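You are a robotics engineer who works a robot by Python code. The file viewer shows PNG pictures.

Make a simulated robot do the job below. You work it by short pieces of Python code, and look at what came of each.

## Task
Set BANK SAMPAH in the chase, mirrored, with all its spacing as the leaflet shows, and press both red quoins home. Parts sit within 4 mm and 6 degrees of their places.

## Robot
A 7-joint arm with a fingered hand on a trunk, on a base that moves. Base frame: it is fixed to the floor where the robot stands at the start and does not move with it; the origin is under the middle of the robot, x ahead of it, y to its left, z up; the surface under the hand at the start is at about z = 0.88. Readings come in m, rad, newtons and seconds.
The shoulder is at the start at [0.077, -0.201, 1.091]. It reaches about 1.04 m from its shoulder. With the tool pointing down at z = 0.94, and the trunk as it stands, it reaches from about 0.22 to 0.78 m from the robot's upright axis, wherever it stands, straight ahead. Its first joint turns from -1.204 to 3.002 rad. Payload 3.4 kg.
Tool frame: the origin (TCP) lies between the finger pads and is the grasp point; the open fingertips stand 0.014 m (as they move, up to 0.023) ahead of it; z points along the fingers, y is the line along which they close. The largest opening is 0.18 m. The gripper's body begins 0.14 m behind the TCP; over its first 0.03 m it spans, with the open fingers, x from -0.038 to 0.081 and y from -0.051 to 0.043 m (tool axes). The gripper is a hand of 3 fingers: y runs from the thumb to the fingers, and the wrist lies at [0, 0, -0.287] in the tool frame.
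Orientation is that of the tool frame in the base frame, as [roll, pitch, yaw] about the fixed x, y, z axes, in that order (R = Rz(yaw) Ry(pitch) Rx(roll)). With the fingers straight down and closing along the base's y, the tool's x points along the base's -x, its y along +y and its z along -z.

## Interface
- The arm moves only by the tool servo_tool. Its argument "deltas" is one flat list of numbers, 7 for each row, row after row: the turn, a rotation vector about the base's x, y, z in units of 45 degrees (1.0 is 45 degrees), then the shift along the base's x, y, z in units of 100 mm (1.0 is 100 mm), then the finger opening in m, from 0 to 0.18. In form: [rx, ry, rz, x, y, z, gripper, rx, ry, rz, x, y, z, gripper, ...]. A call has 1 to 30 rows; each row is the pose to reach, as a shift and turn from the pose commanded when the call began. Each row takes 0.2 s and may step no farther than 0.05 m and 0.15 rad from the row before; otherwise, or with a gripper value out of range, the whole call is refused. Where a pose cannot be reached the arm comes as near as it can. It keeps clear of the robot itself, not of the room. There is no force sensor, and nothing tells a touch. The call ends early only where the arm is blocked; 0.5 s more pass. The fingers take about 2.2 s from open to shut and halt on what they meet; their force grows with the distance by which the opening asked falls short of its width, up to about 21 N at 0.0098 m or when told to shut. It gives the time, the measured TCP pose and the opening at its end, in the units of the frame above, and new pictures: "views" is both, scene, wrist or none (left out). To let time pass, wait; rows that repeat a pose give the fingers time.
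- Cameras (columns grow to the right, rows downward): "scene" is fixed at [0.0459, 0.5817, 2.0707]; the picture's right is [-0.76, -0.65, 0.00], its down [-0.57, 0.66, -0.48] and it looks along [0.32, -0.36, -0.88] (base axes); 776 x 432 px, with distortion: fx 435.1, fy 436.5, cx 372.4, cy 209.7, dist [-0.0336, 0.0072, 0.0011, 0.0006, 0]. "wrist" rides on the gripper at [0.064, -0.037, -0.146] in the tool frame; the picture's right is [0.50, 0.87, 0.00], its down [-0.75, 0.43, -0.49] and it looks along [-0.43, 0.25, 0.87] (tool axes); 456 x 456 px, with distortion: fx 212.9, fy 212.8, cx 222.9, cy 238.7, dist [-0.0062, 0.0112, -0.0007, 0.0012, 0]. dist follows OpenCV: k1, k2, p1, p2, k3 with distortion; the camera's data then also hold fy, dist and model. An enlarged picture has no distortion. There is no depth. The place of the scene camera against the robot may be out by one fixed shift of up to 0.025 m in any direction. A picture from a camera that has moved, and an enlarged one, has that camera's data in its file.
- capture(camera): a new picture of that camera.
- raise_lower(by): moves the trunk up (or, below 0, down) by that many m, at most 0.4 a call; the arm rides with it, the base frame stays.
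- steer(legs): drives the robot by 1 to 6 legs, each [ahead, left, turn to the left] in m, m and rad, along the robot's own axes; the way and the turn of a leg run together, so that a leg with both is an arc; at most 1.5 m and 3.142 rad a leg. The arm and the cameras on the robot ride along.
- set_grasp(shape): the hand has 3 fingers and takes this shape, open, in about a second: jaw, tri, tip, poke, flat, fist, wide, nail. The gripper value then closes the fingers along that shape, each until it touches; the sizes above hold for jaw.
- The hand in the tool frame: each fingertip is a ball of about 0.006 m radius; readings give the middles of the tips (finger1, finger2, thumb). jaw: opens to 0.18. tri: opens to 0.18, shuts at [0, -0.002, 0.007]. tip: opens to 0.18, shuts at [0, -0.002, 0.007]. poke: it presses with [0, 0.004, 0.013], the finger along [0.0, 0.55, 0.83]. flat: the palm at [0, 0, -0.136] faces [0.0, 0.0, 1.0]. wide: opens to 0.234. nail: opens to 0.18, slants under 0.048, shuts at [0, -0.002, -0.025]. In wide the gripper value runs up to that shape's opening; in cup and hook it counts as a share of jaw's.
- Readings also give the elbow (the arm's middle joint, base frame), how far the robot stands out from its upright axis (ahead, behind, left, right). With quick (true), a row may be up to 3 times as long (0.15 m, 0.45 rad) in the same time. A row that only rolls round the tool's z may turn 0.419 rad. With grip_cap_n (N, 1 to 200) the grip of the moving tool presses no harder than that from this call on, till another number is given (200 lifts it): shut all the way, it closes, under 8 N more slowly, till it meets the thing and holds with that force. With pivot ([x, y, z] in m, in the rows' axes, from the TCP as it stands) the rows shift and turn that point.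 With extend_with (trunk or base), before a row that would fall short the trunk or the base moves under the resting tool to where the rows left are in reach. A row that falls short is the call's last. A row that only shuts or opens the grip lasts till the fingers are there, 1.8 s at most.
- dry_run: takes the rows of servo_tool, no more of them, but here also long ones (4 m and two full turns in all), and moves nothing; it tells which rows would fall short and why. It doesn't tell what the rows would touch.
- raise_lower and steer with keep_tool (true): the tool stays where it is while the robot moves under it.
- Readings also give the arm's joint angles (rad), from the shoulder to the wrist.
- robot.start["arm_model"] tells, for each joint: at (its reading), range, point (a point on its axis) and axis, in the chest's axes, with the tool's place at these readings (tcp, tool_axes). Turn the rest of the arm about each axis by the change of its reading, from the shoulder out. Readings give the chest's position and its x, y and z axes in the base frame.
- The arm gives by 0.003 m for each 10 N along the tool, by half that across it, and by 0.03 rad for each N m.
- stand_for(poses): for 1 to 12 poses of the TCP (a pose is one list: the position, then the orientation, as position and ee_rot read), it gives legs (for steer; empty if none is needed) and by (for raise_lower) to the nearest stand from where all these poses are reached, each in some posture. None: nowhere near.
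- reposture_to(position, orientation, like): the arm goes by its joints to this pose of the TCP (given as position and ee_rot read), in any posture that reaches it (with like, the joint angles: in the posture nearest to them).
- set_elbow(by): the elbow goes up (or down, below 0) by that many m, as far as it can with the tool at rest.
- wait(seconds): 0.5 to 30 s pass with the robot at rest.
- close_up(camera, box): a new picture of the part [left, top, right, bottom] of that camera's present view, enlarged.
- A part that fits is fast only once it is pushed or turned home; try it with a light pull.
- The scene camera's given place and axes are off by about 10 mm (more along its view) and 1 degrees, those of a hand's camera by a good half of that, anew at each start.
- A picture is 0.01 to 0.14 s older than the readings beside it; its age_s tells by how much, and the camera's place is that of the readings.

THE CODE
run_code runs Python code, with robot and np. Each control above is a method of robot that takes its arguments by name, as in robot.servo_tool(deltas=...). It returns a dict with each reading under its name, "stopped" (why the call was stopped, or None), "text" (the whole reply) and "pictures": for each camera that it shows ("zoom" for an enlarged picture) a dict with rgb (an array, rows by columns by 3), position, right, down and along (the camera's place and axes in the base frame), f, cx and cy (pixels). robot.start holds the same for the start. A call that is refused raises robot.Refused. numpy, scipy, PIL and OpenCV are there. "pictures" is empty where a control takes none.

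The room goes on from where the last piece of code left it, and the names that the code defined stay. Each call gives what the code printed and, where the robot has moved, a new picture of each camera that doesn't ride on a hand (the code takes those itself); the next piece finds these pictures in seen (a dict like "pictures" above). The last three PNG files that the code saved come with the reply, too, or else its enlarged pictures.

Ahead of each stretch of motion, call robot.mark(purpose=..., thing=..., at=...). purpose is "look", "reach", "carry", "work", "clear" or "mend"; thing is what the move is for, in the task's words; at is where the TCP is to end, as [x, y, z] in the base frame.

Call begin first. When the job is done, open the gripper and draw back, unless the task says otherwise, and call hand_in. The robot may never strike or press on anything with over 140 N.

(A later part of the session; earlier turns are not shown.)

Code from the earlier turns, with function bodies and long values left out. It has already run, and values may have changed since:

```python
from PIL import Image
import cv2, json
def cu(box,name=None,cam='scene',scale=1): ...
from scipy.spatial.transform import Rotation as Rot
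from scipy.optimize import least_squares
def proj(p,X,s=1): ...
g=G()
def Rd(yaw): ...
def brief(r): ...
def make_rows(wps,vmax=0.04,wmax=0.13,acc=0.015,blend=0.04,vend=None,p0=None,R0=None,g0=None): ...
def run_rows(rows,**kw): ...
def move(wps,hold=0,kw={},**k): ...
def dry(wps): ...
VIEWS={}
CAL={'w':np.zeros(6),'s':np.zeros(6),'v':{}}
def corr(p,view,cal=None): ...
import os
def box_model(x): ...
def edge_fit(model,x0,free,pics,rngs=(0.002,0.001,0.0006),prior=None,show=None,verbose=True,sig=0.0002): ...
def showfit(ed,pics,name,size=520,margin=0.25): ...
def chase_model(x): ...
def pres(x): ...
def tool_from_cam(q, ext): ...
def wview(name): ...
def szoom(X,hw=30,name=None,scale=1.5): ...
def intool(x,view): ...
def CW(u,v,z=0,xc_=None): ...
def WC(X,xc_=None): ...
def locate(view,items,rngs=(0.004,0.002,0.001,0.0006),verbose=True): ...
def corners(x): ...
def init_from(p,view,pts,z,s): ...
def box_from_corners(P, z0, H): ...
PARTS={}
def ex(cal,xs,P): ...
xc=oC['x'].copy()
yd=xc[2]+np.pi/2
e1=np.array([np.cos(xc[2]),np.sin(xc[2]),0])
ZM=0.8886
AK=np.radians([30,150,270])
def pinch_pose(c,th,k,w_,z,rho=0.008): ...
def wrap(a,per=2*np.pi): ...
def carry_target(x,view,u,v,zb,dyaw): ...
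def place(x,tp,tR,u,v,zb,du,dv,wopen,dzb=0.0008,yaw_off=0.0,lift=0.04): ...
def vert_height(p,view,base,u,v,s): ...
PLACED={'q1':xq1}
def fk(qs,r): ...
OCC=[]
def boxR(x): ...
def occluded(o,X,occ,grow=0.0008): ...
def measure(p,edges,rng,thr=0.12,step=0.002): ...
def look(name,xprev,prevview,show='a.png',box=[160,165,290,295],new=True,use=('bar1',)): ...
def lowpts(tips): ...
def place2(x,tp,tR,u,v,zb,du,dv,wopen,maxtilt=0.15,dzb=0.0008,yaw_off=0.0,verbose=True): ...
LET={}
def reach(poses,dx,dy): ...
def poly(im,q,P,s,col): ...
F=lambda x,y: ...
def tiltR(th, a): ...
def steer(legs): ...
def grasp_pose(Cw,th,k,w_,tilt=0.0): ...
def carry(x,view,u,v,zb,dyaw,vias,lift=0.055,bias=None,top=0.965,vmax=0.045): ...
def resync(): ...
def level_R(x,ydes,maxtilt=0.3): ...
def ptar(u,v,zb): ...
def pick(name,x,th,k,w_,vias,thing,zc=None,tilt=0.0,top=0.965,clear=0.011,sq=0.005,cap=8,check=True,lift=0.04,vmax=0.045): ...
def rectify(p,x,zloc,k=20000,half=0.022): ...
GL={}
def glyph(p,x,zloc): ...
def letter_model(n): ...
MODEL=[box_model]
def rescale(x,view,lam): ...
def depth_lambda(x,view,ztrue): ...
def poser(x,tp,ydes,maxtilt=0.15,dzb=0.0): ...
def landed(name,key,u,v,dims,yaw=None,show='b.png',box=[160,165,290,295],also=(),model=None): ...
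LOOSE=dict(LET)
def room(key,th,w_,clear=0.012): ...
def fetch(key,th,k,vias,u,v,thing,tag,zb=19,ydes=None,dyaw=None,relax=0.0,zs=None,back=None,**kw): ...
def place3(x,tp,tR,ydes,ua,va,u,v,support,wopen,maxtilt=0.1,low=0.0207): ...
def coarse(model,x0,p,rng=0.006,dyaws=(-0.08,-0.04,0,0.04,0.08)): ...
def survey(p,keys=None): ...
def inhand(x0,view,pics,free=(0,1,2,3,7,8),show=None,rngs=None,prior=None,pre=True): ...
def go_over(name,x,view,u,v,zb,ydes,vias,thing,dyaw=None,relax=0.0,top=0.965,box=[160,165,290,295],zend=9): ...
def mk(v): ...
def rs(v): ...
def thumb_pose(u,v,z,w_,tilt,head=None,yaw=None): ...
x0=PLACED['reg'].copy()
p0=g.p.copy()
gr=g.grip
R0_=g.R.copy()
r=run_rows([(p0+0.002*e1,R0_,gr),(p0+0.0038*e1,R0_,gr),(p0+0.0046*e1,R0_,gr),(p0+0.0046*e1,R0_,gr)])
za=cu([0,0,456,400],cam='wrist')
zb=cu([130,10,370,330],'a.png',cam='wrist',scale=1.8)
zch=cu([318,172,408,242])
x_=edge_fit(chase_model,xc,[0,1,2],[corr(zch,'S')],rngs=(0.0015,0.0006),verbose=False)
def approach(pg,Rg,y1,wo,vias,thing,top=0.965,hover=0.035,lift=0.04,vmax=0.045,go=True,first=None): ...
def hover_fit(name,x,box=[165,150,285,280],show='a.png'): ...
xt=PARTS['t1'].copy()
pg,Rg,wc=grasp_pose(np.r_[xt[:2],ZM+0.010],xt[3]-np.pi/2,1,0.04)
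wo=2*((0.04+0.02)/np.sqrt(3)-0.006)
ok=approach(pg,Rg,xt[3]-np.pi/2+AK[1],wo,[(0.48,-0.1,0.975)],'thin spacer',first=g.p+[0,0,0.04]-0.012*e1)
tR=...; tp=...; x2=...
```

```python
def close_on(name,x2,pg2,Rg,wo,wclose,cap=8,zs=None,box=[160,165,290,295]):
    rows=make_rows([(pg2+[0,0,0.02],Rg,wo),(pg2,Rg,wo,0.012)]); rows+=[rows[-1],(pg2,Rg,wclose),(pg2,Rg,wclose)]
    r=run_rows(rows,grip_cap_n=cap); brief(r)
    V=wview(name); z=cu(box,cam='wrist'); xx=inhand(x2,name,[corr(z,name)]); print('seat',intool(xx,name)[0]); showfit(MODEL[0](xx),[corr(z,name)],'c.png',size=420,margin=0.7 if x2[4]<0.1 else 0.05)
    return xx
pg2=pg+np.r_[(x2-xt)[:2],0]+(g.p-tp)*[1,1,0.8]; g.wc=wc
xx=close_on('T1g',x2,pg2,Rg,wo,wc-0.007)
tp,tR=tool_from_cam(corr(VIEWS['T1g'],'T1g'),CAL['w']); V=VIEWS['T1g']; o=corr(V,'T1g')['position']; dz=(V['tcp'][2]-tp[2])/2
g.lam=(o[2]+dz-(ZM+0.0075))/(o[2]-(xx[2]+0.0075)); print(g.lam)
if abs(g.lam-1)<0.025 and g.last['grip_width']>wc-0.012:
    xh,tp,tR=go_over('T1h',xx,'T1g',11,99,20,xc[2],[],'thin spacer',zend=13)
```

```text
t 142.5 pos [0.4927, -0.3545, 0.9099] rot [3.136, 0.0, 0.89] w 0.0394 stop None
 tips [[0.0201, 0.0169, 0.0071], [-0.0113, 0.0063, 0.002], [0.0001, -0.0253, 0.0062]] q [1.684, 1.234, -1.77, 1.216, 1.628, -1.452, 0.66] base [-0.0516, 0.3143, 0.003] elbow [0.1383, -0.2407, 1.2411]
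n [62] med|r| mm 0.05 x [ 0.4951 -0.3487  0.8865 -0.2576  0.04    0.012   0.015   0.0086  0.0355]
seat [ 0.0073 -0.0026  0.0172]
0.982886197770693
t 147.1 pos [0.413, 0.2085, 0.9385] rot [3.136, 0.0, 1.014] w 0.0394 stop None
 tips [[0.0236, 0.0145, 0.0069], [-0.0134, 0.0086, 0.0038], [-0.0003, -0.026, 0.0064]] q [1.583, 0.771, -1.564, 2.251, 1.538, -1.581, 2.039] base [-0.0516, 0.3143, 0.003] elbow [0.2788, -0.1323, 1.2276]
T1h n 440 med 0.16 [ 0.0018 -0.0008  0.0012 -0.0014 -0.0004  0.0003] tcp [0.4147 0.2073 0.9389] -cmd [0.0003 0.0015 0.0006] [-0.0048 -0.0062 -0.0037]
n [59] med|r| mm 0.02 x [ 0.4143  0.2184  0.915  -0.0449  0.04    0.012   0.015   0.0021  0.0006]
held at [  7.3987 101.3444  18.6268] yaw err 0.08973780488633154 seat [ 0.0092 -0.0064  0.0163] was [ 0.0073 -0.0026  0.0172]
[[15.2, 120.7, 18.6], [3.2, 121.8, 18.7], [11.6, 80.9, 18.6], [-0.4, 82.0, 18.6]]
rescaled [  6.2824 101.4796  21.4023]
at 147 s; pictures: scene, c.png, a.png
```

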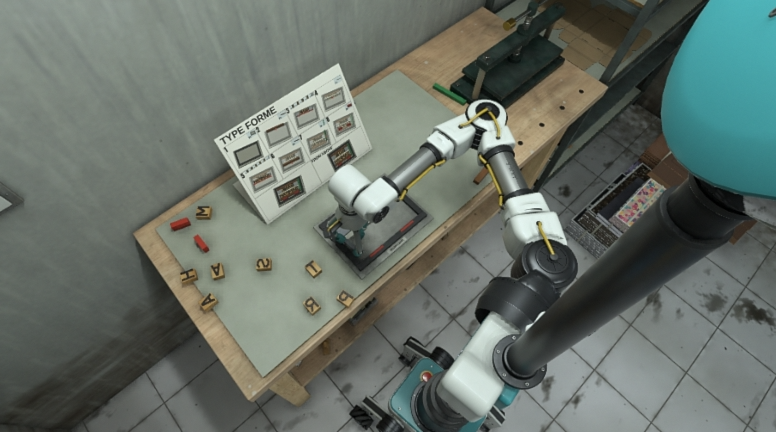

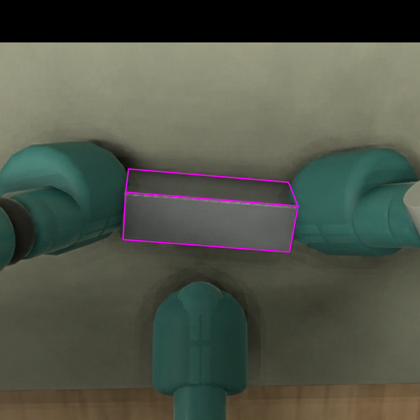

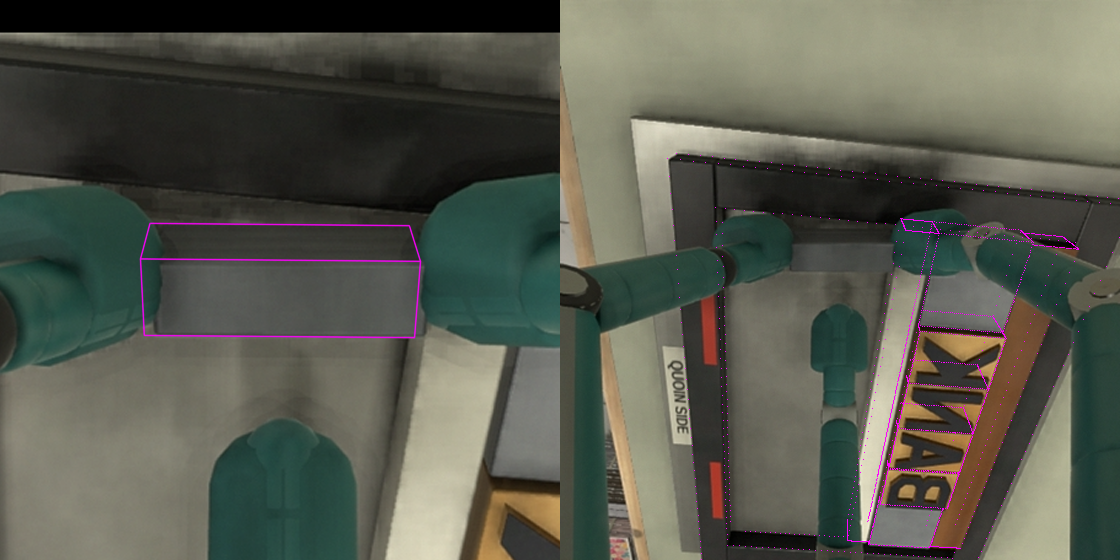

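```python
def enh(z,name,s=1.5,gain=None):
    a=z['rgb'].astype(float); lo,hi=np.percentile(a,[1,97]); a=np.clip((a-lo)/(hi-lo),0,1)*255
    Image.fromarray(a.astype(np.uint8)).resize((int(a.shape[1]*s),int(a.shape[0]*s)),Image.LANCZOS).save(name)
zt1=cu([185,185,265,265],cam='wrist'); enh(zt1,'a.png',1.8); zt2=szoom(CW(7,100,25),16); enh(zt2,'b.png',1.3)
```

```text
at 147 s; pictures: a.png, b.png
```

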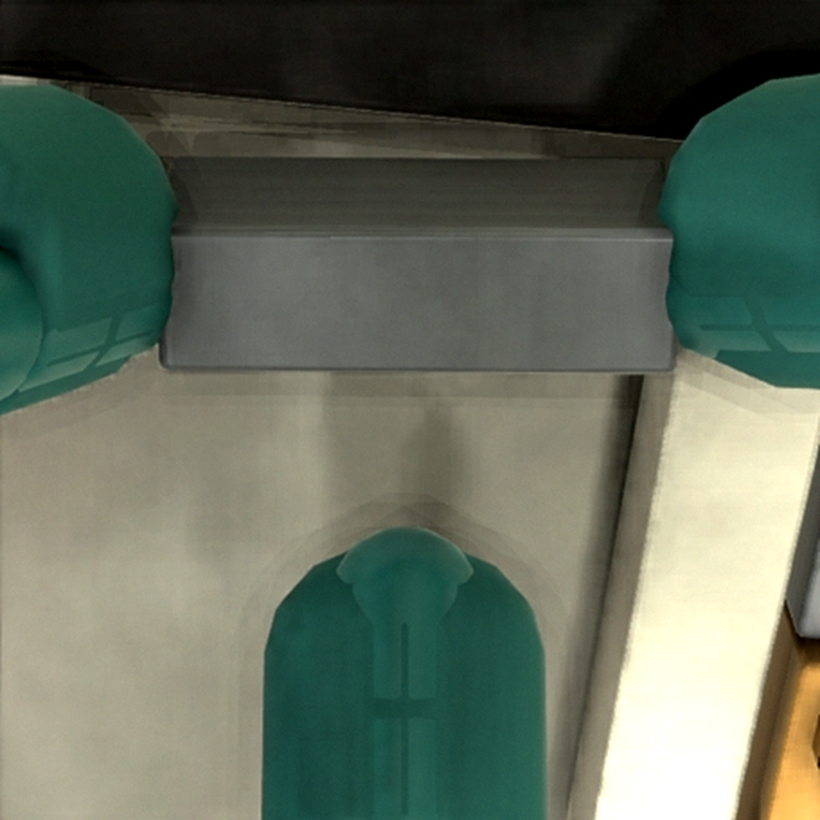

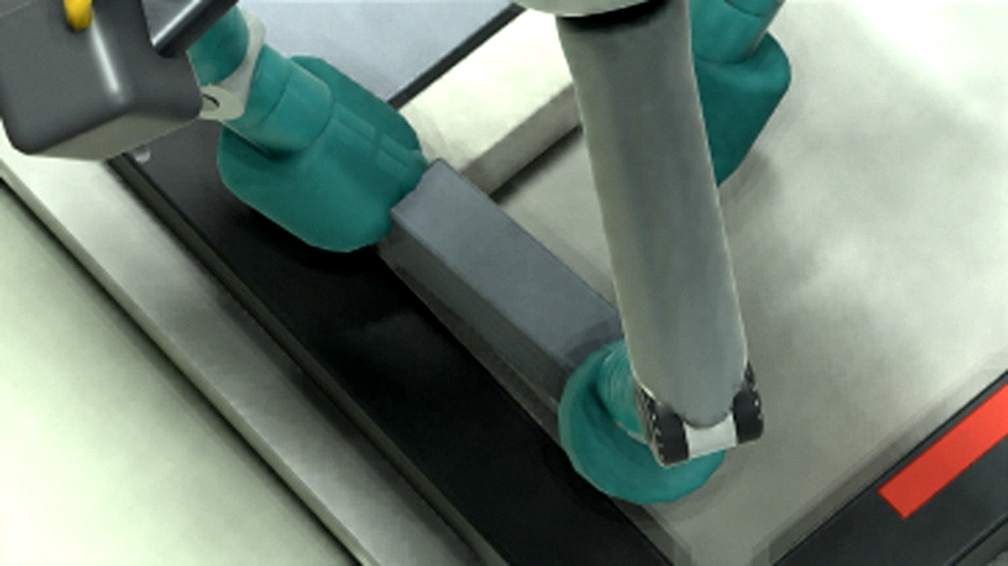

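```python
A_=corr(zt1,'T1h'); S_=corr(zt2,'S')
loc=np.array([[.02,.006,.0075],[.02,-.006,.0075],[-.02,-.006,.0075]])
def mk(v): return np.r_[v[:4],0.04,0.012,0.015,0,0]
def rs(v):
    x=mk(v); X=x[:3]+[0,0,.0075]+loc@boxR(x).T; return np.r_[(proj(A_,X,1.8)-[(674,233),(676,373),(158,370)]).ravel(),(proj(S_,X[:2],1.3)-[(388,211),(439,157)]).ravel()]
sol=least_squares(rs,g.raw[:4],x_scale=[.001]*3+[.01]); print(np.round(sol.fun,1))
xh=edge_fit(box_model,mk(sol.x),[0,1,2,3,7],[A_,S_],rngs=(0.0006,0.0004),show='a.png'); print(WC(xh[:3]),xh[3]-xc[2],intool(xh,'T1h')[0])
```

```text
[ 5.8 -4.9 -6.6 -0.4  0.2  2.4 -1.5 -2.   4.7 -2.9]
n [59, 53] med|r| mm 0.10 x [ 0.4149  0.2198  0.9186 -0.0433  0.04    0.012   0.015   0.0002  0.    ]
[  5.8506 100.9199  22.2445] 0.0913665532266304 [ 0.0108 -0.0066  0.0127]
at 147 s; pictures: a.png
```

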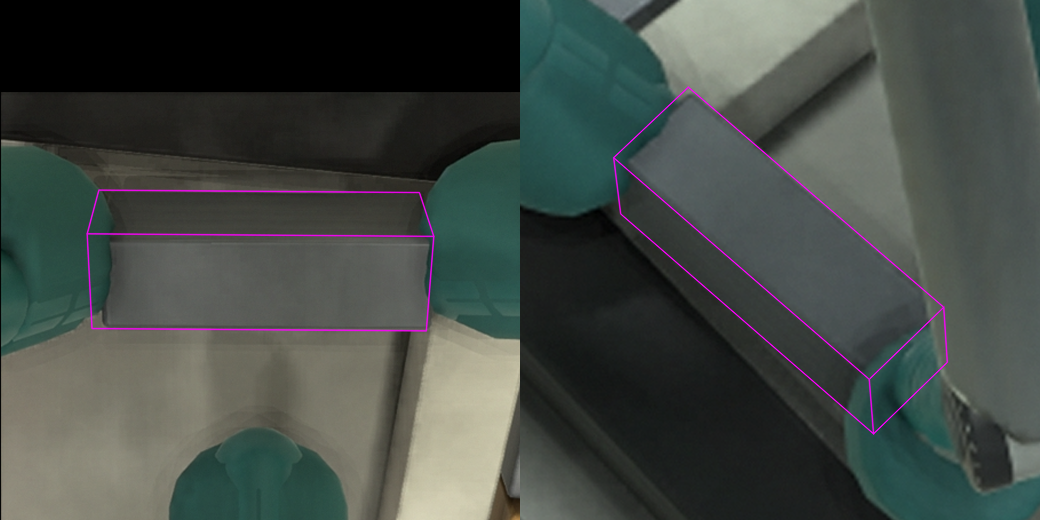

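```python
def mk(v): return np.r_[v[:4],0.04,0.012,0.015,v[4],v[5]]
loc=np.array([[.02,.006,.0075],[.02,-.006,.0075],[-.02,-.006,.0075],[.02,.006,-.0075],[-.02,.006,-.0075],[-.02,.006,.0075]])
def dl(q,a,b): d=(b-a)/np.linalg.norm(b-a); return d[0]*(q[1]-a[1])-d[1]*(q[0]-a[0])
def rs(v):
    x=mk(v); X=x[:3]+[0,0,.0075]+loc@boxR(x).T; w_=proj(A_,X,1.8); s_=proj(S_,X,1.3)
    return np.r_[(w_[:3]-[(674,231),(676,373),(158,370)]).ravel(),(s_[:2]-[(388,211),(439,157)]).ravel(),dl((170,157),w_[3],w_[4]),dl((660,159),w_[3],w_[4]),dl((180,228),w_[0],w_[5]),dl((615,308),s_[1],s_[2]),dl((560,367),s_[0],s_[5]),v[5]/0.02]
sol=least_squares(rs,np.r_[g.raw[:4],0,0],x_scale=[.001]*3+[.01]*3); print(np.round(sol.fun,1),sol.x)
xh=mk(sol.x); showfit(box_model(xh),[A_,S_],'a.png'); print(WC(xh[:3]),xh[3]-xc[2],intool(xh,'T1h')[0]); print(np.round([WC(X) for X in corners(xh)],1).tolist())
```

```text
[ 3.8 -3.4 -6.   0.  -0.3 -1.1 -3.4 -2.1  2.  -3.6 -0.1 -0.7 -2.7  5.2  6.4 -2.8] [ 0.4156  0.2182  0.9147 -0.0189  0.0081 -0.0552]
[ 7.3493 99.9535 18.3079] 0.11572102682249091 [ 0.0098 -0.0052  0.0166]
[[15.5, 118.7, 17.2], [3.6, 120.1, 17.3], [10.9, 79.0, 19.4], [-1.0, 80.4, 19.5], [15.7, 119.5, 32.1], [3.8, 120.9, 32.2], [11.1, 79.8, 34.4], [-0.8, 81.2, 34.4]]
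at 147 s; pictures: a.png
```

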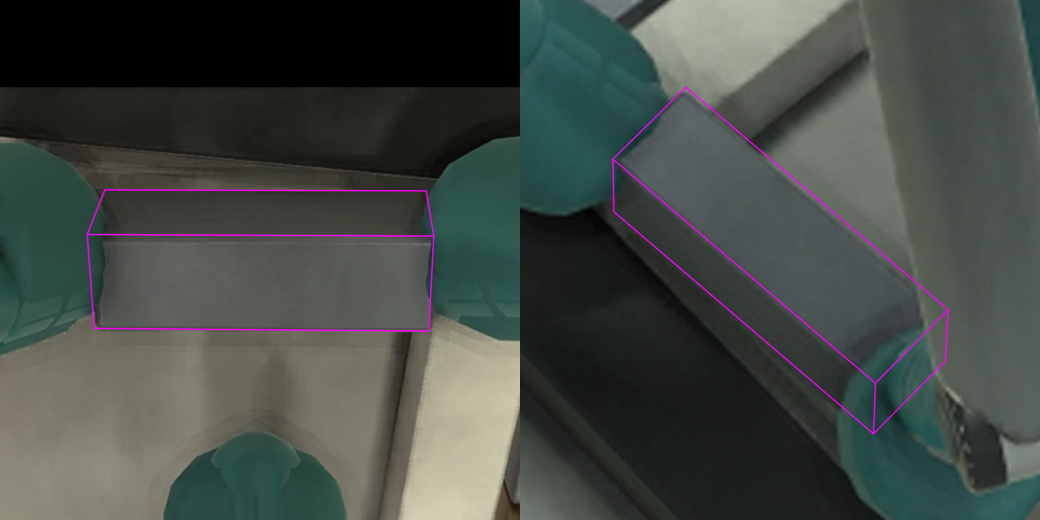

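```python
xh[3]=xc[2]+0.095; xh[7:9]=0; tp,tR=tool_from_cam(corr(VIEWS['T1h'],'T1h'),CAL['w'])
r=run_rows(place3(xh,tp,tR,xc[2],8.6,97.5,7.8,95.0,15,0.054,maxtilt=0,low=0.0203)); brief(r)
zt2=szoom(CW(7,95,10),16)
x_=landed('T1p','t1',7.8,95,[0.04,0.012,0.015],yaw=xc[2]); x_=edge_fit(box_model,coarse(box_model,x_,corr(zt2,'S'),rng=0.004),[0,1,3],[corr(zt2,'S')],rngs=(0.001,0.0006),show='a.png'); print(WC(x_[:3]),x_[3]-xc[2])
```

```text
release height 11.4
t 150.6 pos [0.418, 0.206, 0.9307] rot [3.136, 0.001, 0.92] w 0.0542 stop None
 tips [[0.0283, 0.0172, 0.0073], [-0.0288, 0.0166, 0.0071], [-0.0002, -0.0324, 0.0065]] q [1.566, 0.771, -1.569, 2.236, 1.518, -1.573, 2.117] base [-0.0516, 0.3143, 0.003] elbow [0.2772, -0.1329, 1.2222]
t1 at [ 6.94 93.99] yaw err -0.006
n [62] med|r| mm 0.12 x [ 0.4211  0.2182  0.8964 -0.1391  0.04    0.012   0.015 ]
[ 6.6073 94.5826  0.    ] -0.004443915754846456
at 151 s; pictures: scene, b.png, a.png
```

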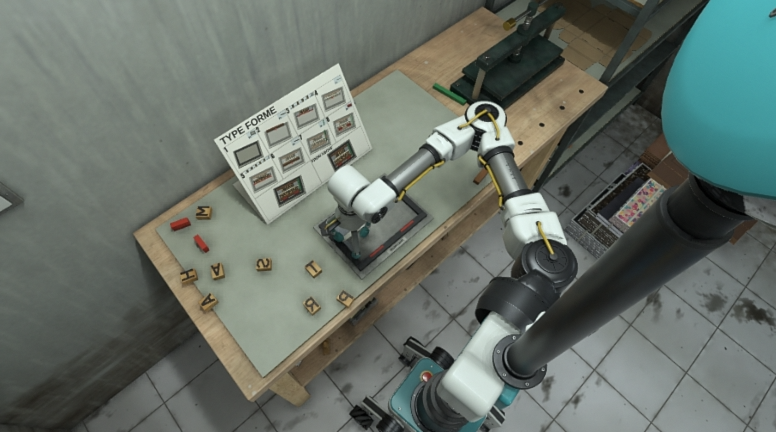

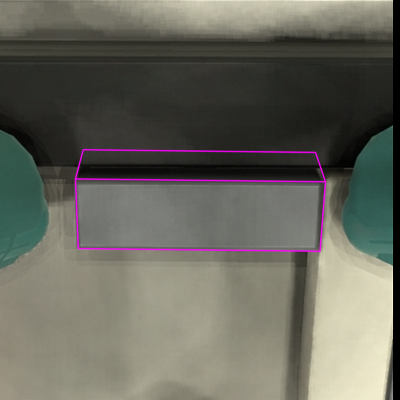

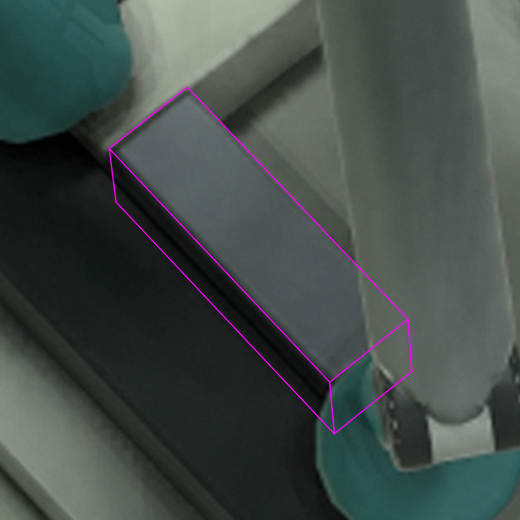

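```python
tp,tR=tool_from_cam(corr(VIEWS['T1p'],'T1p'),CAL['w']); print(tp-g.p); g.p=tp.copy(); g.R=tR.copy(); g.yaw=0.92
def fetch(key,th,k,vias,u,v,thing,tag,zb=19,ydes=None,dyaw=None,relax=0.0,zs=None,back=None,w_=None,zend=9,**kw):
    MODEL[0]=letter_model(key) if key in GL else box_model; x=LOOSE[key]
    xx=pick(tag+'g',x,th,k,x[4] if w_ is None else w_,vias,thing,**kw)
    if xx is None: return None,None,None
    g.lam=depth_lambda(xx,tag+'g',x[2] if zs is None else zs); print('lam',g.lam); g.xx=xx
    if abs(g.lam-1)>0.025 or g.last['grip_width']<g.wc-0.012: print('check the grasp'); return None,None,None
    LOOSE.pop(key); os.replace('a.png','c.png')
    return go_over(tag+'h',xx,tag+'g',u,v,zb,xc[2] if ydes is None else ydes,vias[::-1] if back is None else back,thing,dyaw=dyaw,relax=relax,zend=zend)
xh,tp,tR=fetch('P',LET['P'][3]-np.pi,2,[],90,99,'letter P','P',zb=14,w_=0.030,clear=0.013,zc=ZM+0.0148,top=0.955,zend=0)
```

```text
[ 0.0011  0.0005 -0.0011]
t 154.8 pos [0.3163, 0.3382, 0.915] rot [3.139, 0.0, 1.672] w 0.0321 stop None
 tips [[0.0194, 0.0069, 0.0061], [-0.0187, 0.0076, 0.0058], [-0.0002, -0.0155, 0.0048]] q [1.513, 0.456, -1.613, 2.363, 1.447, -1.578, 1.81] base [-0.0516, 0.3143, 0.003] elbow [0.3358, -0.0281, 1.2064]
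n [145] med|r| mm 0.16 x [ 0.3242  0.3371  0.8885  0.1036  0.04    0.03    0.0198 -0.0052  0.0683]
seat [-0.0015  0.0085  0.0165] shift [-0.0039 -0.0007 -0.0001  0.005 ]
lam 0.9984559490641189
t 157.5 pos [0.3972, 0.1402, 0.9363] rot [3.136, 0.002, 1.432] w 0.0322 stop None
 tips [[0.0194, 0.0069, 0.0061], [-0.0187, 0.0076, 0.0058], [-0.0002, -0.0155, 0.0048]] q [1.508, 0.958, -1.524, 2.33, 1.497, -1.592, 1.511] base [-0.0517, 0.3143, 0.003] elbow [0.2275, -0.1849, 1.2219]
Ph n 341 med 0.17 [ 0.0002 -0.0003  0.0005 -0.0001 -0.0006  0.0003] tcp [0.398  0.139  0.9367] -cmd [0.0008 0.0003 0.0002] [-0.0032 -0.0057 -0.0004]
n [140] med|r| mm 0.15 x [ 0.4067  0.1363  0.9104 -0.113   0.04    0.03    0.0198  0.0029  0.0459]
held at [89.7152 97.8327 14.0786] yaw err 0.021626782129986033 seat [-0.0014  0.0088  0.0164] was [-0.0015  0.0085  0.0165]
[[105.1, 117.9, 15.0], [75.1, 118.6, 15.0], [104.3, 78.0, 13.1], [74.3, 78.6, 13.2]]
rescaled [89.6111 97.9077 14.329 ]
at 157 s; pictures: scene, c.png, a.png
```

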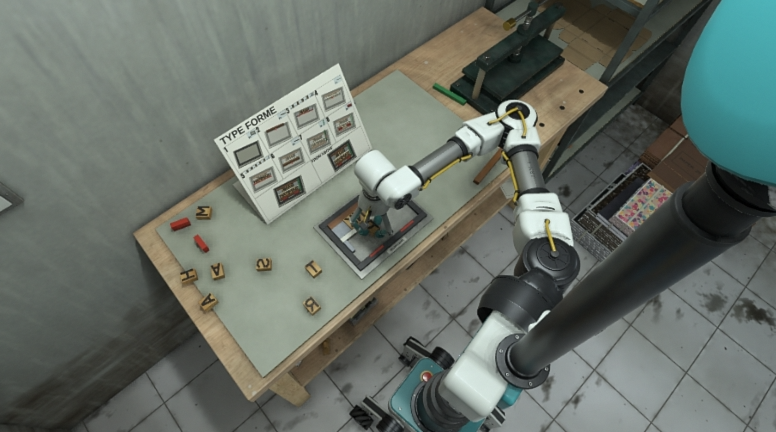

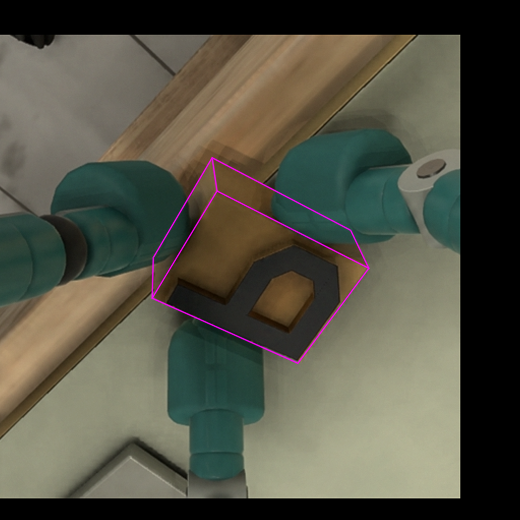

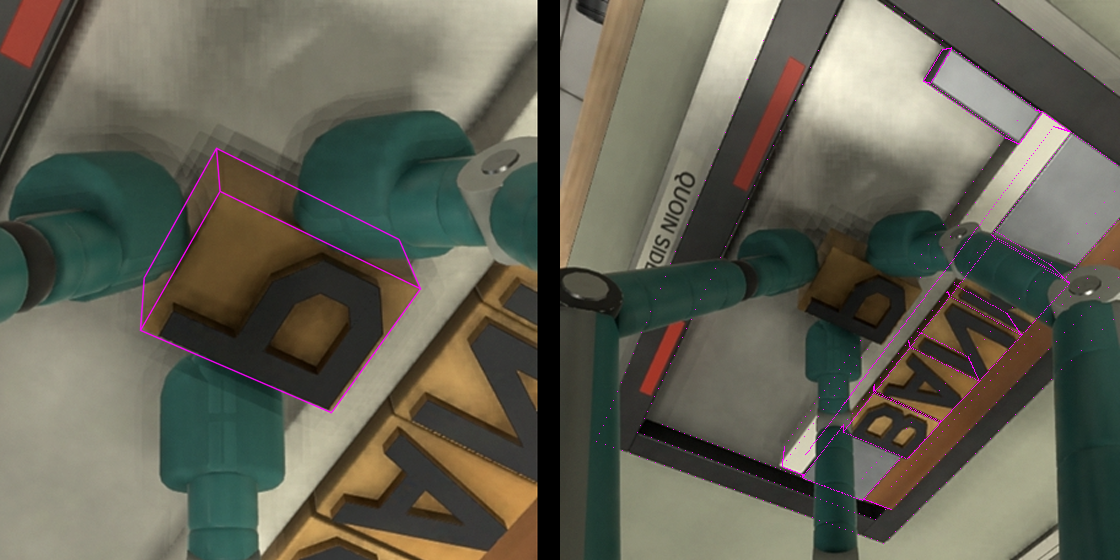

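```python
import inspect
z=cu([318,172,408,242],'a.png',scale=1.5)
r=robot.capture(camera='scene'); Image.fromarray(r['pictures']['scene']['rgb']).resize((1552,864),Image.LANCZOS).save('b.png')
z=cu([90,90,360,360],cam='wrist'); enh(z,'c.png',1.6)
rows=place2(xh,tp,tR,90.6,94.6,0.8,0,1.8,0.045,dzb=0.0)
for r_ in rows: print(np.round(WC(r_[0]),1),r_[2])
print(WC(xh[:3]),xh)
```

```text
cap low points [[57.5, 88.3, 9.4], [120.7, 89.3, 9.9], [88.4, 133.3, 9.3]]
[ 89.4 106.4  36.3] 0.027455970727601187
[ 89.4 106.4  30.1] 0.027455970727601187
[ 89.4 106.4  27.4] 0.027455970727601187
[ 89.4 104.6  26.4] 0.027455970727601187
[ 89.4 104.6  26.4] 0.027455970727601187
[ 89.4 104.6  26.4] 0.045
[ 89.4 104.6  26.4] 0.045
[89.6111 97.9077 14.329 ] [ 0.4066  0.1364  0.9107 -0.113   0.04    0.03    0.0198  0.0029  0.0459]
at 157 s; pictures: a.png, b.png, c.png
```

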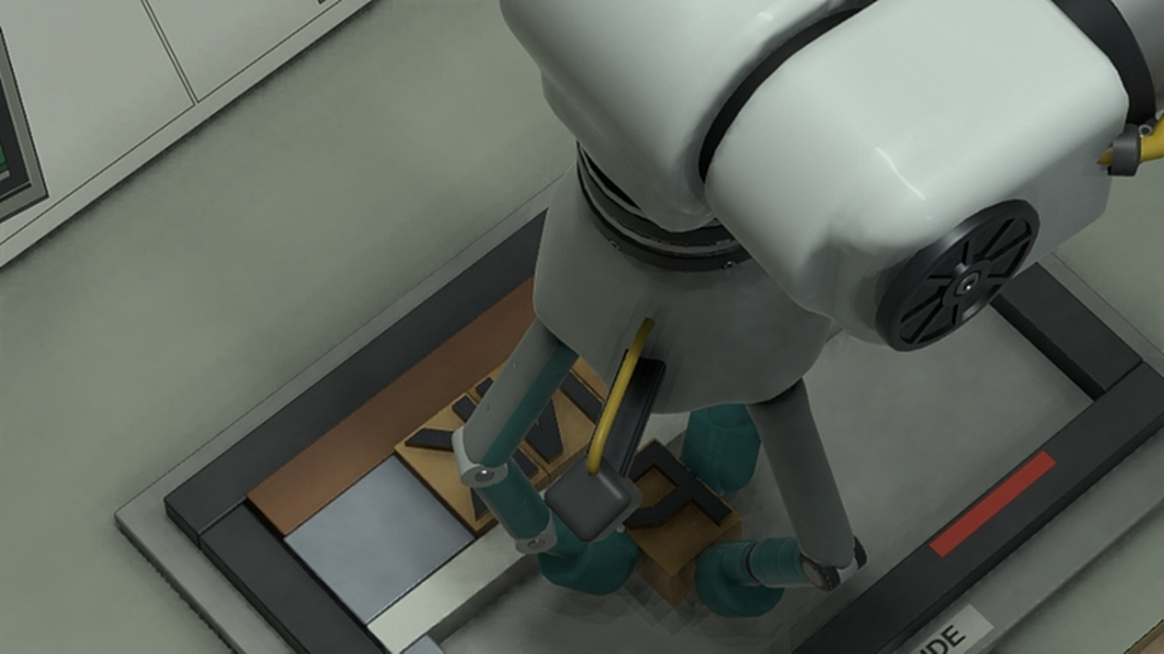

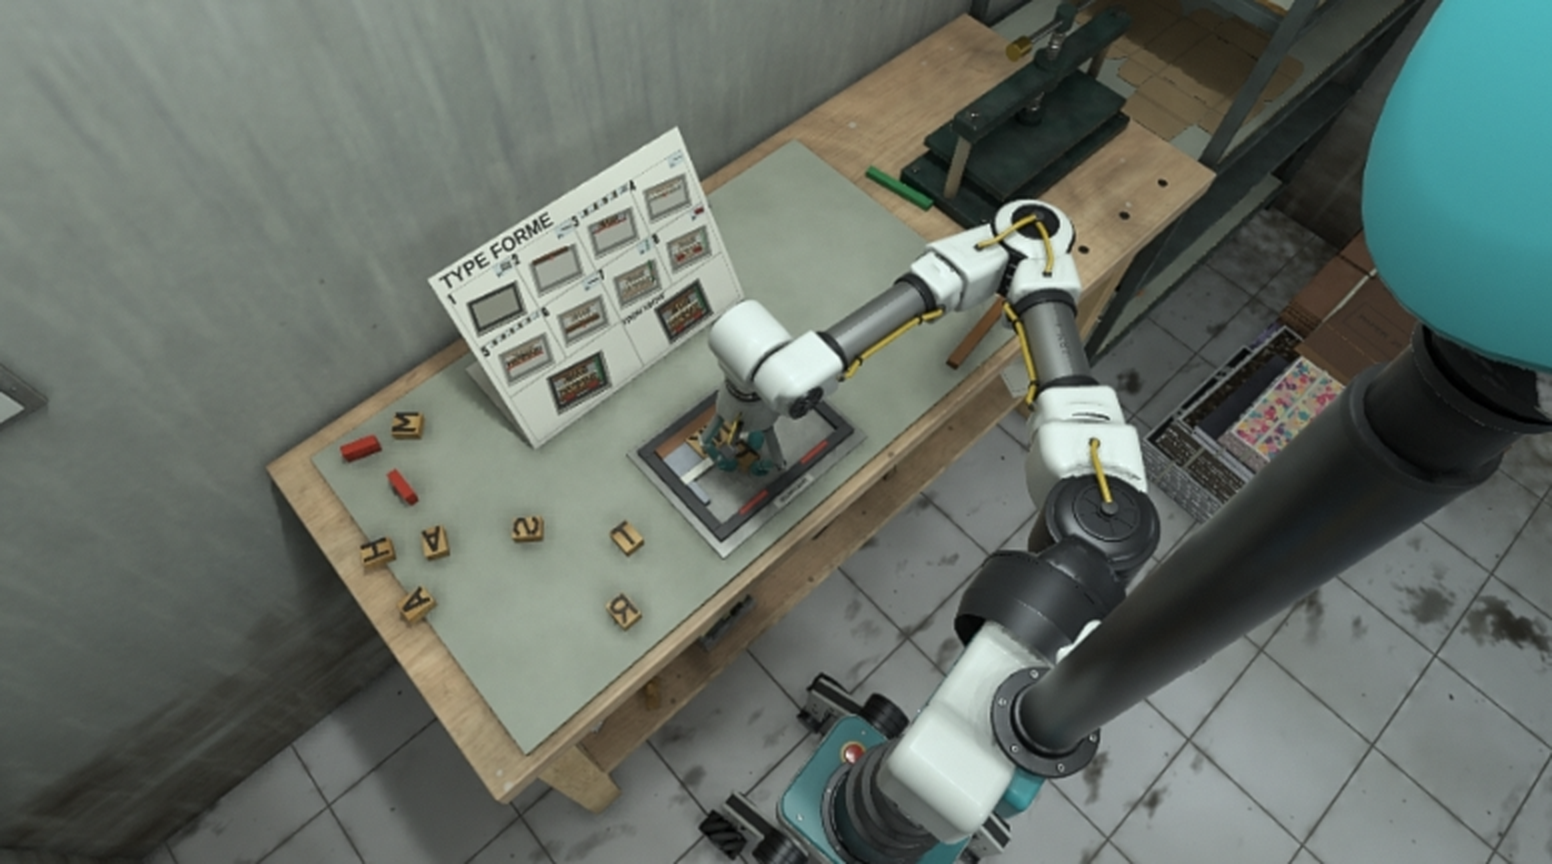

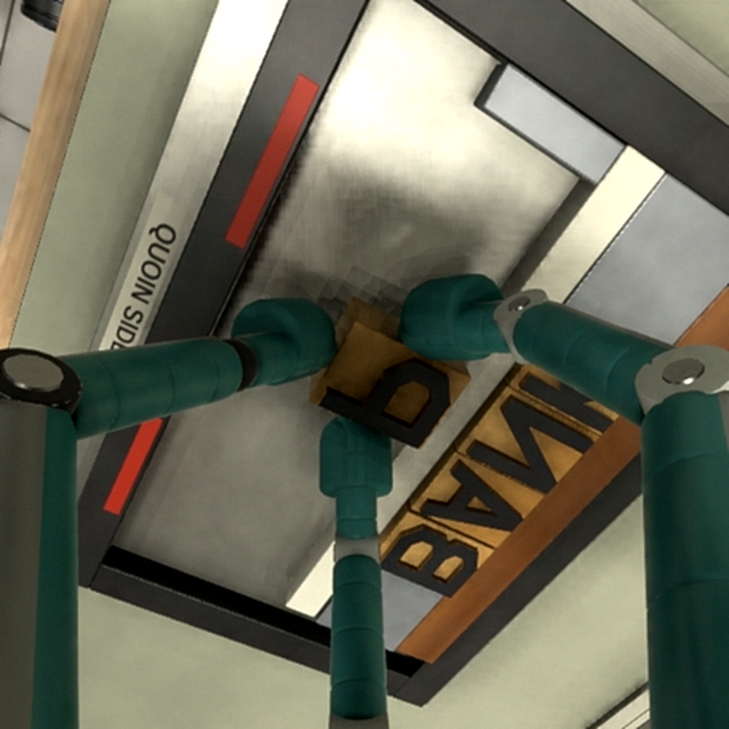

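```python
rows=place2(xh,tp,tR,90.6,94.6,0.8,0,1.8,0.045,dzb=0.0,verbose=False)
robot.mark(purpose='carry',thing='letter P',at=list(map(float,rows[-1][0])))
r=run_rows(rows); brief(r)
landed('Pp','P',90,94.6,[0.04,0.03,0.0198],yaw=xc[2],model=letter_model('P'))
```

```text
t 159.7 pos [0.3988, 0.1371, 0.9241] rot [3.112, 0.001, 1.414] w 0.0432 stop None
 tips [[0.0256, 0.0149, 0.007], [-0.0255, 0.0141, 0.0069], [0.0003, -0.0278, 0.0071]] q [1.48, 0.967, -1.541, 2.342, 1.433, -1.569, 1.534] base [-0.0516, 0.3143, 0.003] elbow [0.2232, -0.1848, 1.2142]
P at [90.55 95.2 ] yaw err 0.009
at 160 s; pictures: scene, b.png
```

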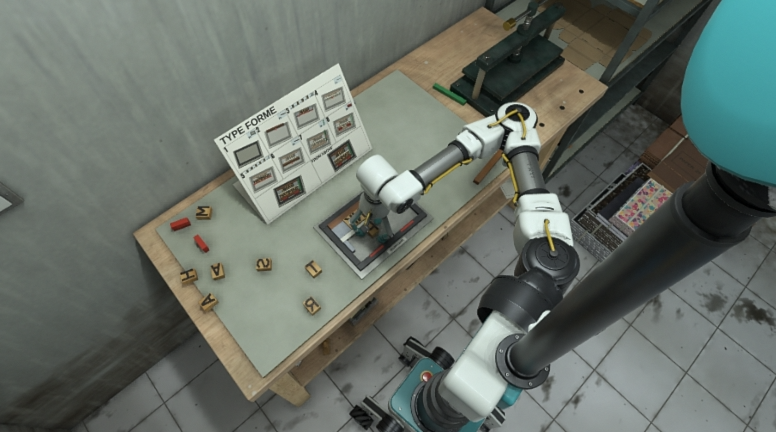

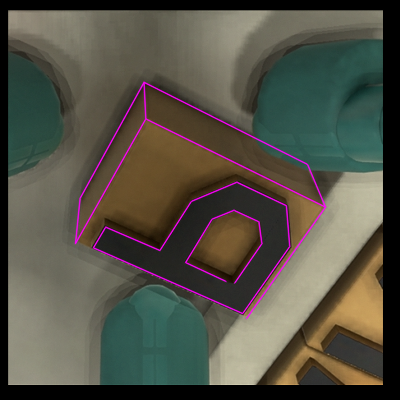

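```python
for k_,x in LOOSE.items(): print(k_,np.round(x,4))
z=cu([165,245,245,315],'a.png',scale=1.6)
z2=cu([160,195,240,260],'b.png',scale=1.6)
ims=[]
for k_ in ['H','A3','A2','S','M']:
    x=LOOSE[k_]; zz=szoom(np.r_[x[:2],x[2]+0.01],hw=22); 
    xf=edge_fit(letter_model(k_) if k_ in GL else box_model,x,[0,1,3],[corr(zz,'S')],rngs=(0.002,0.001,0.0006))
    showfit((letter_model(k_) if k_ in GL else box_model)(xf),[corr(zz,'S')],'tmp.png',size=320,margin=0.25); ims.append(np.array(Image.open('tmp.png'))); os.remove('tmp.png')
Image.fromarray(np.hstack(ims)).save('c.png'); print(GL.keys())
```

```text
A3 [0.6041 0.5864 0.8886 1.4692 0.04   0.03   0.0198]
A2 [0.6537 0.513  0.8886 2.623  0.04   0.03   0.0198]
M [0.8308 0.4184 0.8886 0.719  0.04   0.036  0.0198]
S [0.5697 0.4143 0.8886 0.7881 0.04   0.03   0.0198]
H [0.7036 0.575  0.8886 1.1146 0.04   0.03   0.0198]
T [ 0.4546  0.3328  0.8886 -0.1409  0.04    0.03    0.0198]
R [ 0.3844  0.4111  0.8886 -0.1377  0.04    0.03    0.0198]
Q1 [ 0.853   0.489   0.8886 -2.0146  0.05    0.016   0.024 ]
Q2 [ 0.7556  0.4881  0.8886 -0.1318  0.05    0.016   0.024 ]
n [195] med|r| mm 0.18 x [0.7035 0.5749 0.8886 1.1155 0.04   0.03   0.0198]
n [189] med|r| mm 0.15 x [0.6039 0.5864 0.8886 1.4704 0.04   0.03   0.0198]
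n [191] med|r| mm 0.16 x [0.6535 0.5131 0.8886 2.6218 0.04   0.03   0.0198]
n [199] med|r| mm 0.20 x [0.5695 0.4144 0.8886 0.7873 0.04   0.03   0.0198]
n [208] med|r| mm 0.12 x [0.8309 0.4183 0.8886 0.7172 0.04   0.036  0.0198]
dict_keys(['K', 'N', 'A1', 'A2', 'A3', 'M', 'S', 'H', 'P', 'B'])
at 160 s; pictures: a.png, b.png, c.png
```

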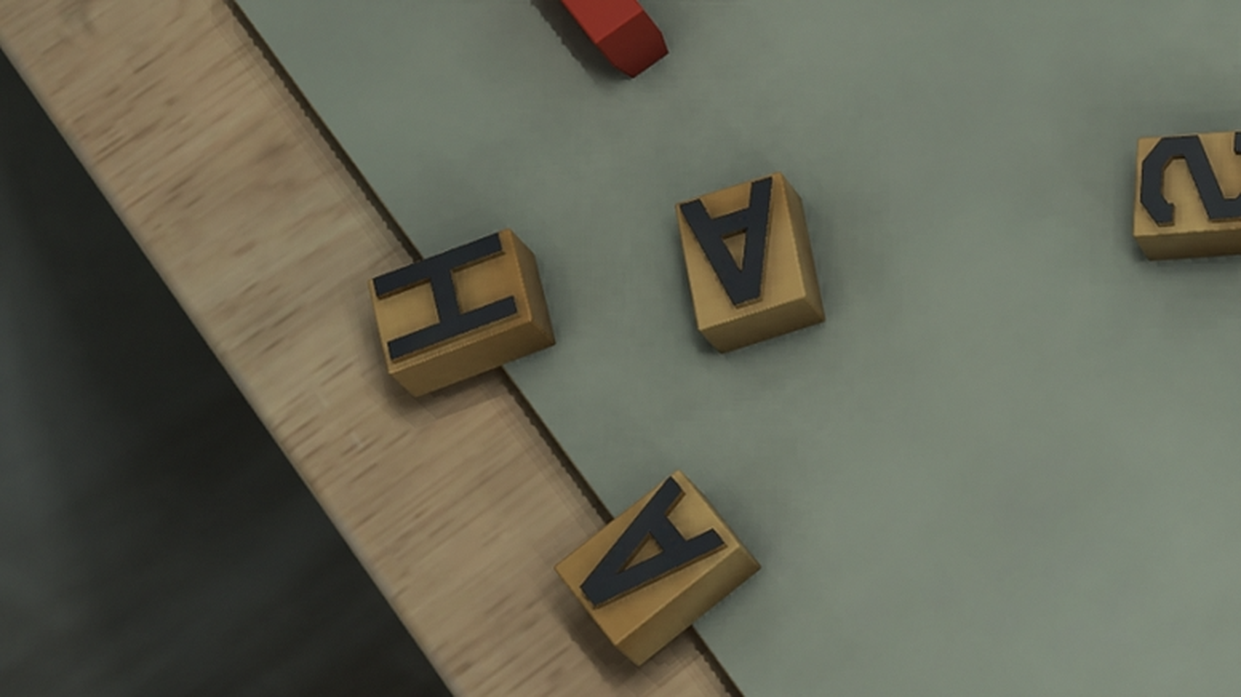

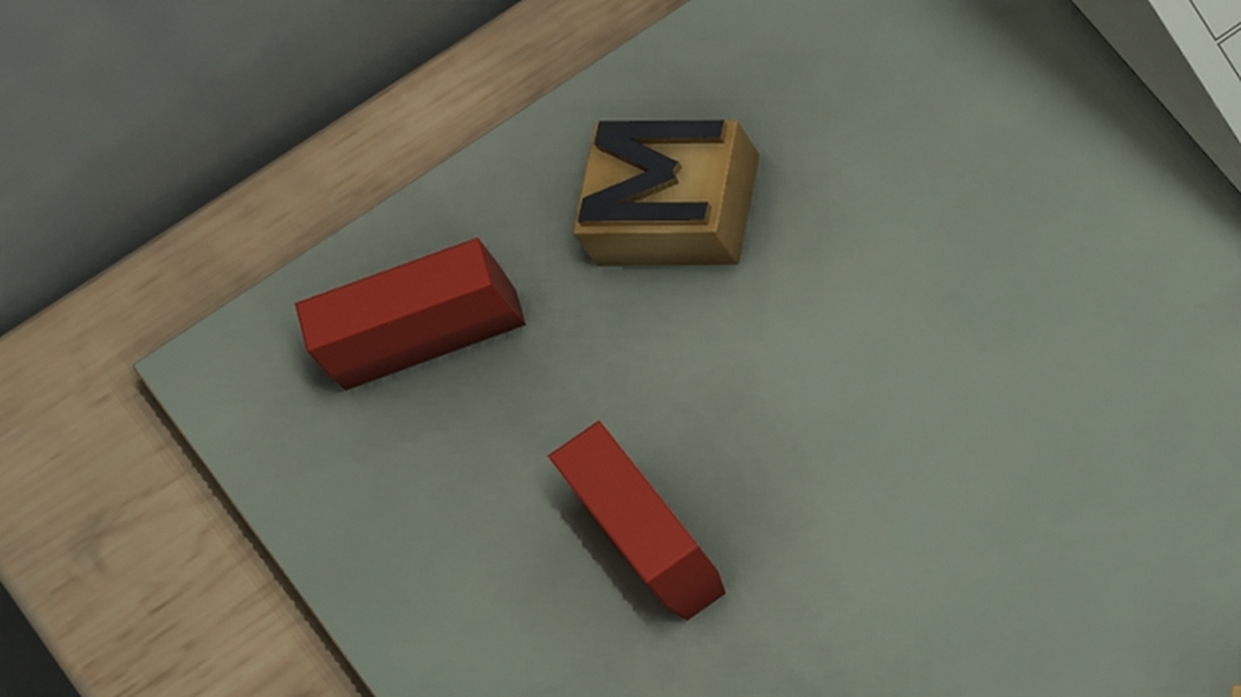

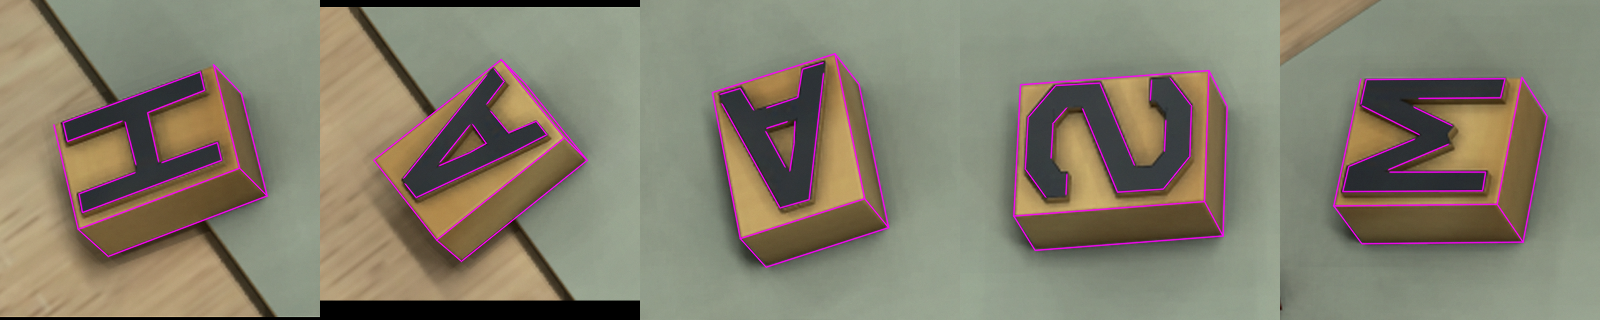

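```python
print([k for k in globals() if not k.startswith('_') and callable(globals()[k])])
for k_ in ['H','A3','A2']:
    x=LOOSE[k_]; zz=szoom(np.r_[x[:2],x[2]+0.01],hw=22)
    xf=edge_fit(letter_model(k_),np.r_[x,0,0],[0,1,3,7,8],[corr(zz,'S')],rngs=(0.002,0.001,0.0006),prior=[.02,.02,.2,.3,.3])
q=corr(z,'S'); q2=corr(z2,'S')
def bp(q,uv,zz_):
    d=np.array(q['along'])+(uv[0]-q['cx'])/q['f']*np.array(q['right'])+(uv[1]-q['cy'])/q['f']*np.array(q['down']); o=np.array(q['position']); return o+d*(zz_-o[2])/d[2]
Ea=bp(q,np.array([241,2])/1.6,ZM); Eb=bp(q,np.array([742,694])/1.6,ZM); print(Ea,Eb)
n_=np.array([-(Eb-Ea)[1],(Eb-Ea)[0]]); n_/=np.linalg.norm(n_)
for k_ in ['H','A3','A2']: print(k_,(LOOSE[k_][:2]-Ea[:2])@n_)
print(n_)
```

```text
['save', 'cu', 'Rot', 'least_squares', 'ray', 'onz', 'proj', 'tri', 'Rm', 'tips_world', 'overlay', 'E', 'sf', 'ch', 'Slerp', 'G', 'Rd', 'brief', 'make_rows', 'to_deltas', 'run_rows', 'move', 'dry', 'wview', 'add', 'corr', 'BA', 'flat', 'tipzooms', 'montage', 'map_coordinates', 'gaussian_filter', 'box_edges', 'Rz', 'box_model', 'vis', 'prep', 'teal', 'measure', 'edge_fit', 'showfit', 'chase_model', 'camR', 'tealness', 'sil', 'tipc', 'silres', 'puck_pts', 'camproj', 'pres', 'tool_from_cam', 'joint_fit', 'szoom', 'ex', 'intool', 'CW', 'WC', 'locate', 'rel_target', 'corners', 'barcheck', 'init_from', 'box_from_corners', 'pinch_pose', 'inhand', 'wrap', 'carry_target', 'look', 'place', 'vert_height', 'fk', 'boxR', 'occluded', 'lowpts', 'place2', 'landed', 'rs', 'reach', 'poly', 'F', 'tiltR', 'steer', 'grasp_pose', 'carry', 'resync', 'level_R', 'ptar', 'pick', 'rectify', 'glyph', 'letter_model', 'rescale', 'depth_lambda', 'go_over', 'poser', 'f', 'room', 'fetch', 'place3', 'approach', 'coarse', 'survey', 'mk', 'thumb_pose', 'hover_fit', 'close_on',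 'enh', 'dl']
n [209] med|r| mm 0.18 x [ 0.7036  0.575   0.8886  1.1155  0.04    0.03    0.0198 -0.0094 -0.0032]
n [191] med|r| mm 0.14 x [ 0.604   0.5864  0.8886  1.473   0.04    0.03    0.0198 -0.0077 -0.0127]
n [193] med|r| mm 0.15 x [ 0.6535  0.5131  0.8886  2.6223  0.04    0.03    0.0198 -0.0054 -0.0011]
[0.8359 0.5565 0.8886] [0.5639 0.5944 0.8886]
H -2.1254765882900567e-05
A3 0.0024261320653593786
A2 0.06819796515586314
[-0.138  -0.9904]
at 160 s; pictures: 399_zoom.png, 400_zoom.png, 401_zoom.png
```

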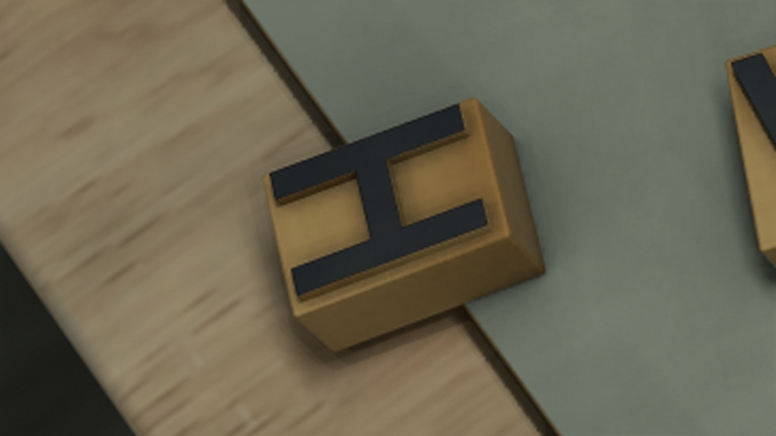

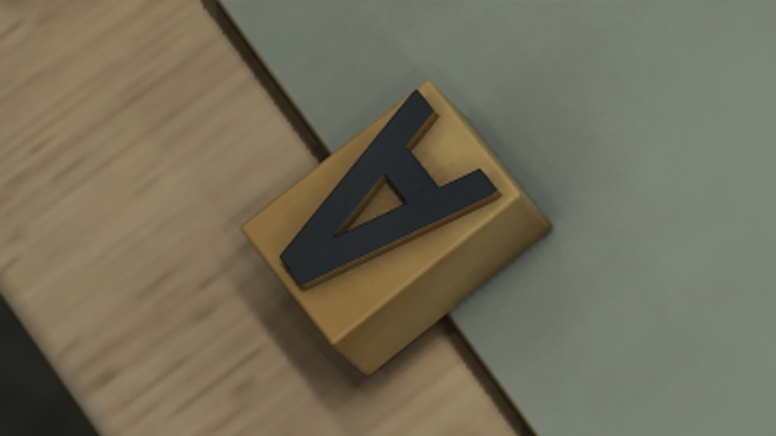

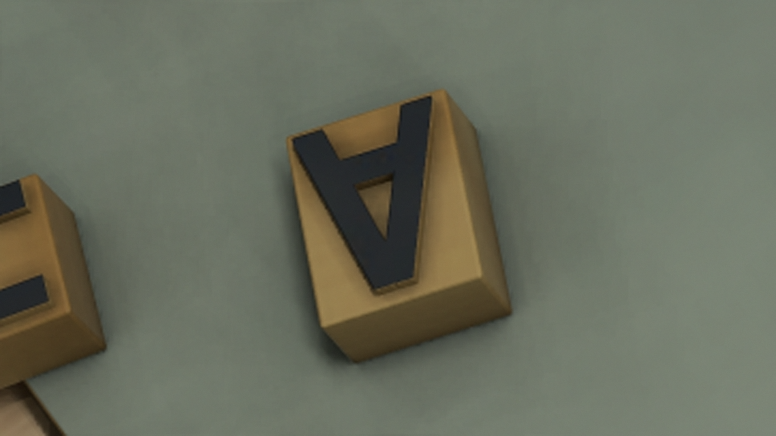

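```python
z=cu([240,300,480,432],'a.png',scale=1.6); q=corr(z,'S')
im=np.array(Image.open('a.png'))
def draw(P,col):
    uv=proj(q,np.array(P))*1.6
    for a,b in zip(uv,uv[1:]): cv2.line(im,tuple(int(v) for v in a),tuple(int(v) for v in b),col,1,cv2.LINE_AA)
for xg in np.arange(-0.1,0.61,0.1): draw([[xg,yy,0] for yy in np.linspace(0,1,11)],(255,0,255) if abs(xg-0.3)>0.01 else (255,255,0))
for yg in np.arange(0,1.01,0.1): draw([[xx_,yg,0] for xx_ in np.linspace(-0.1,0.6,8)],(0,255,255) if abs(yg-0.6)>0.01 else (255,255,0))
Image.fromarray(im).save('a.png')
print(np.round(g.last['robot x, y, heading'],3))
```

```text
[-0.052  0.314  0.003]
at 160 s; pictures: a.png
```

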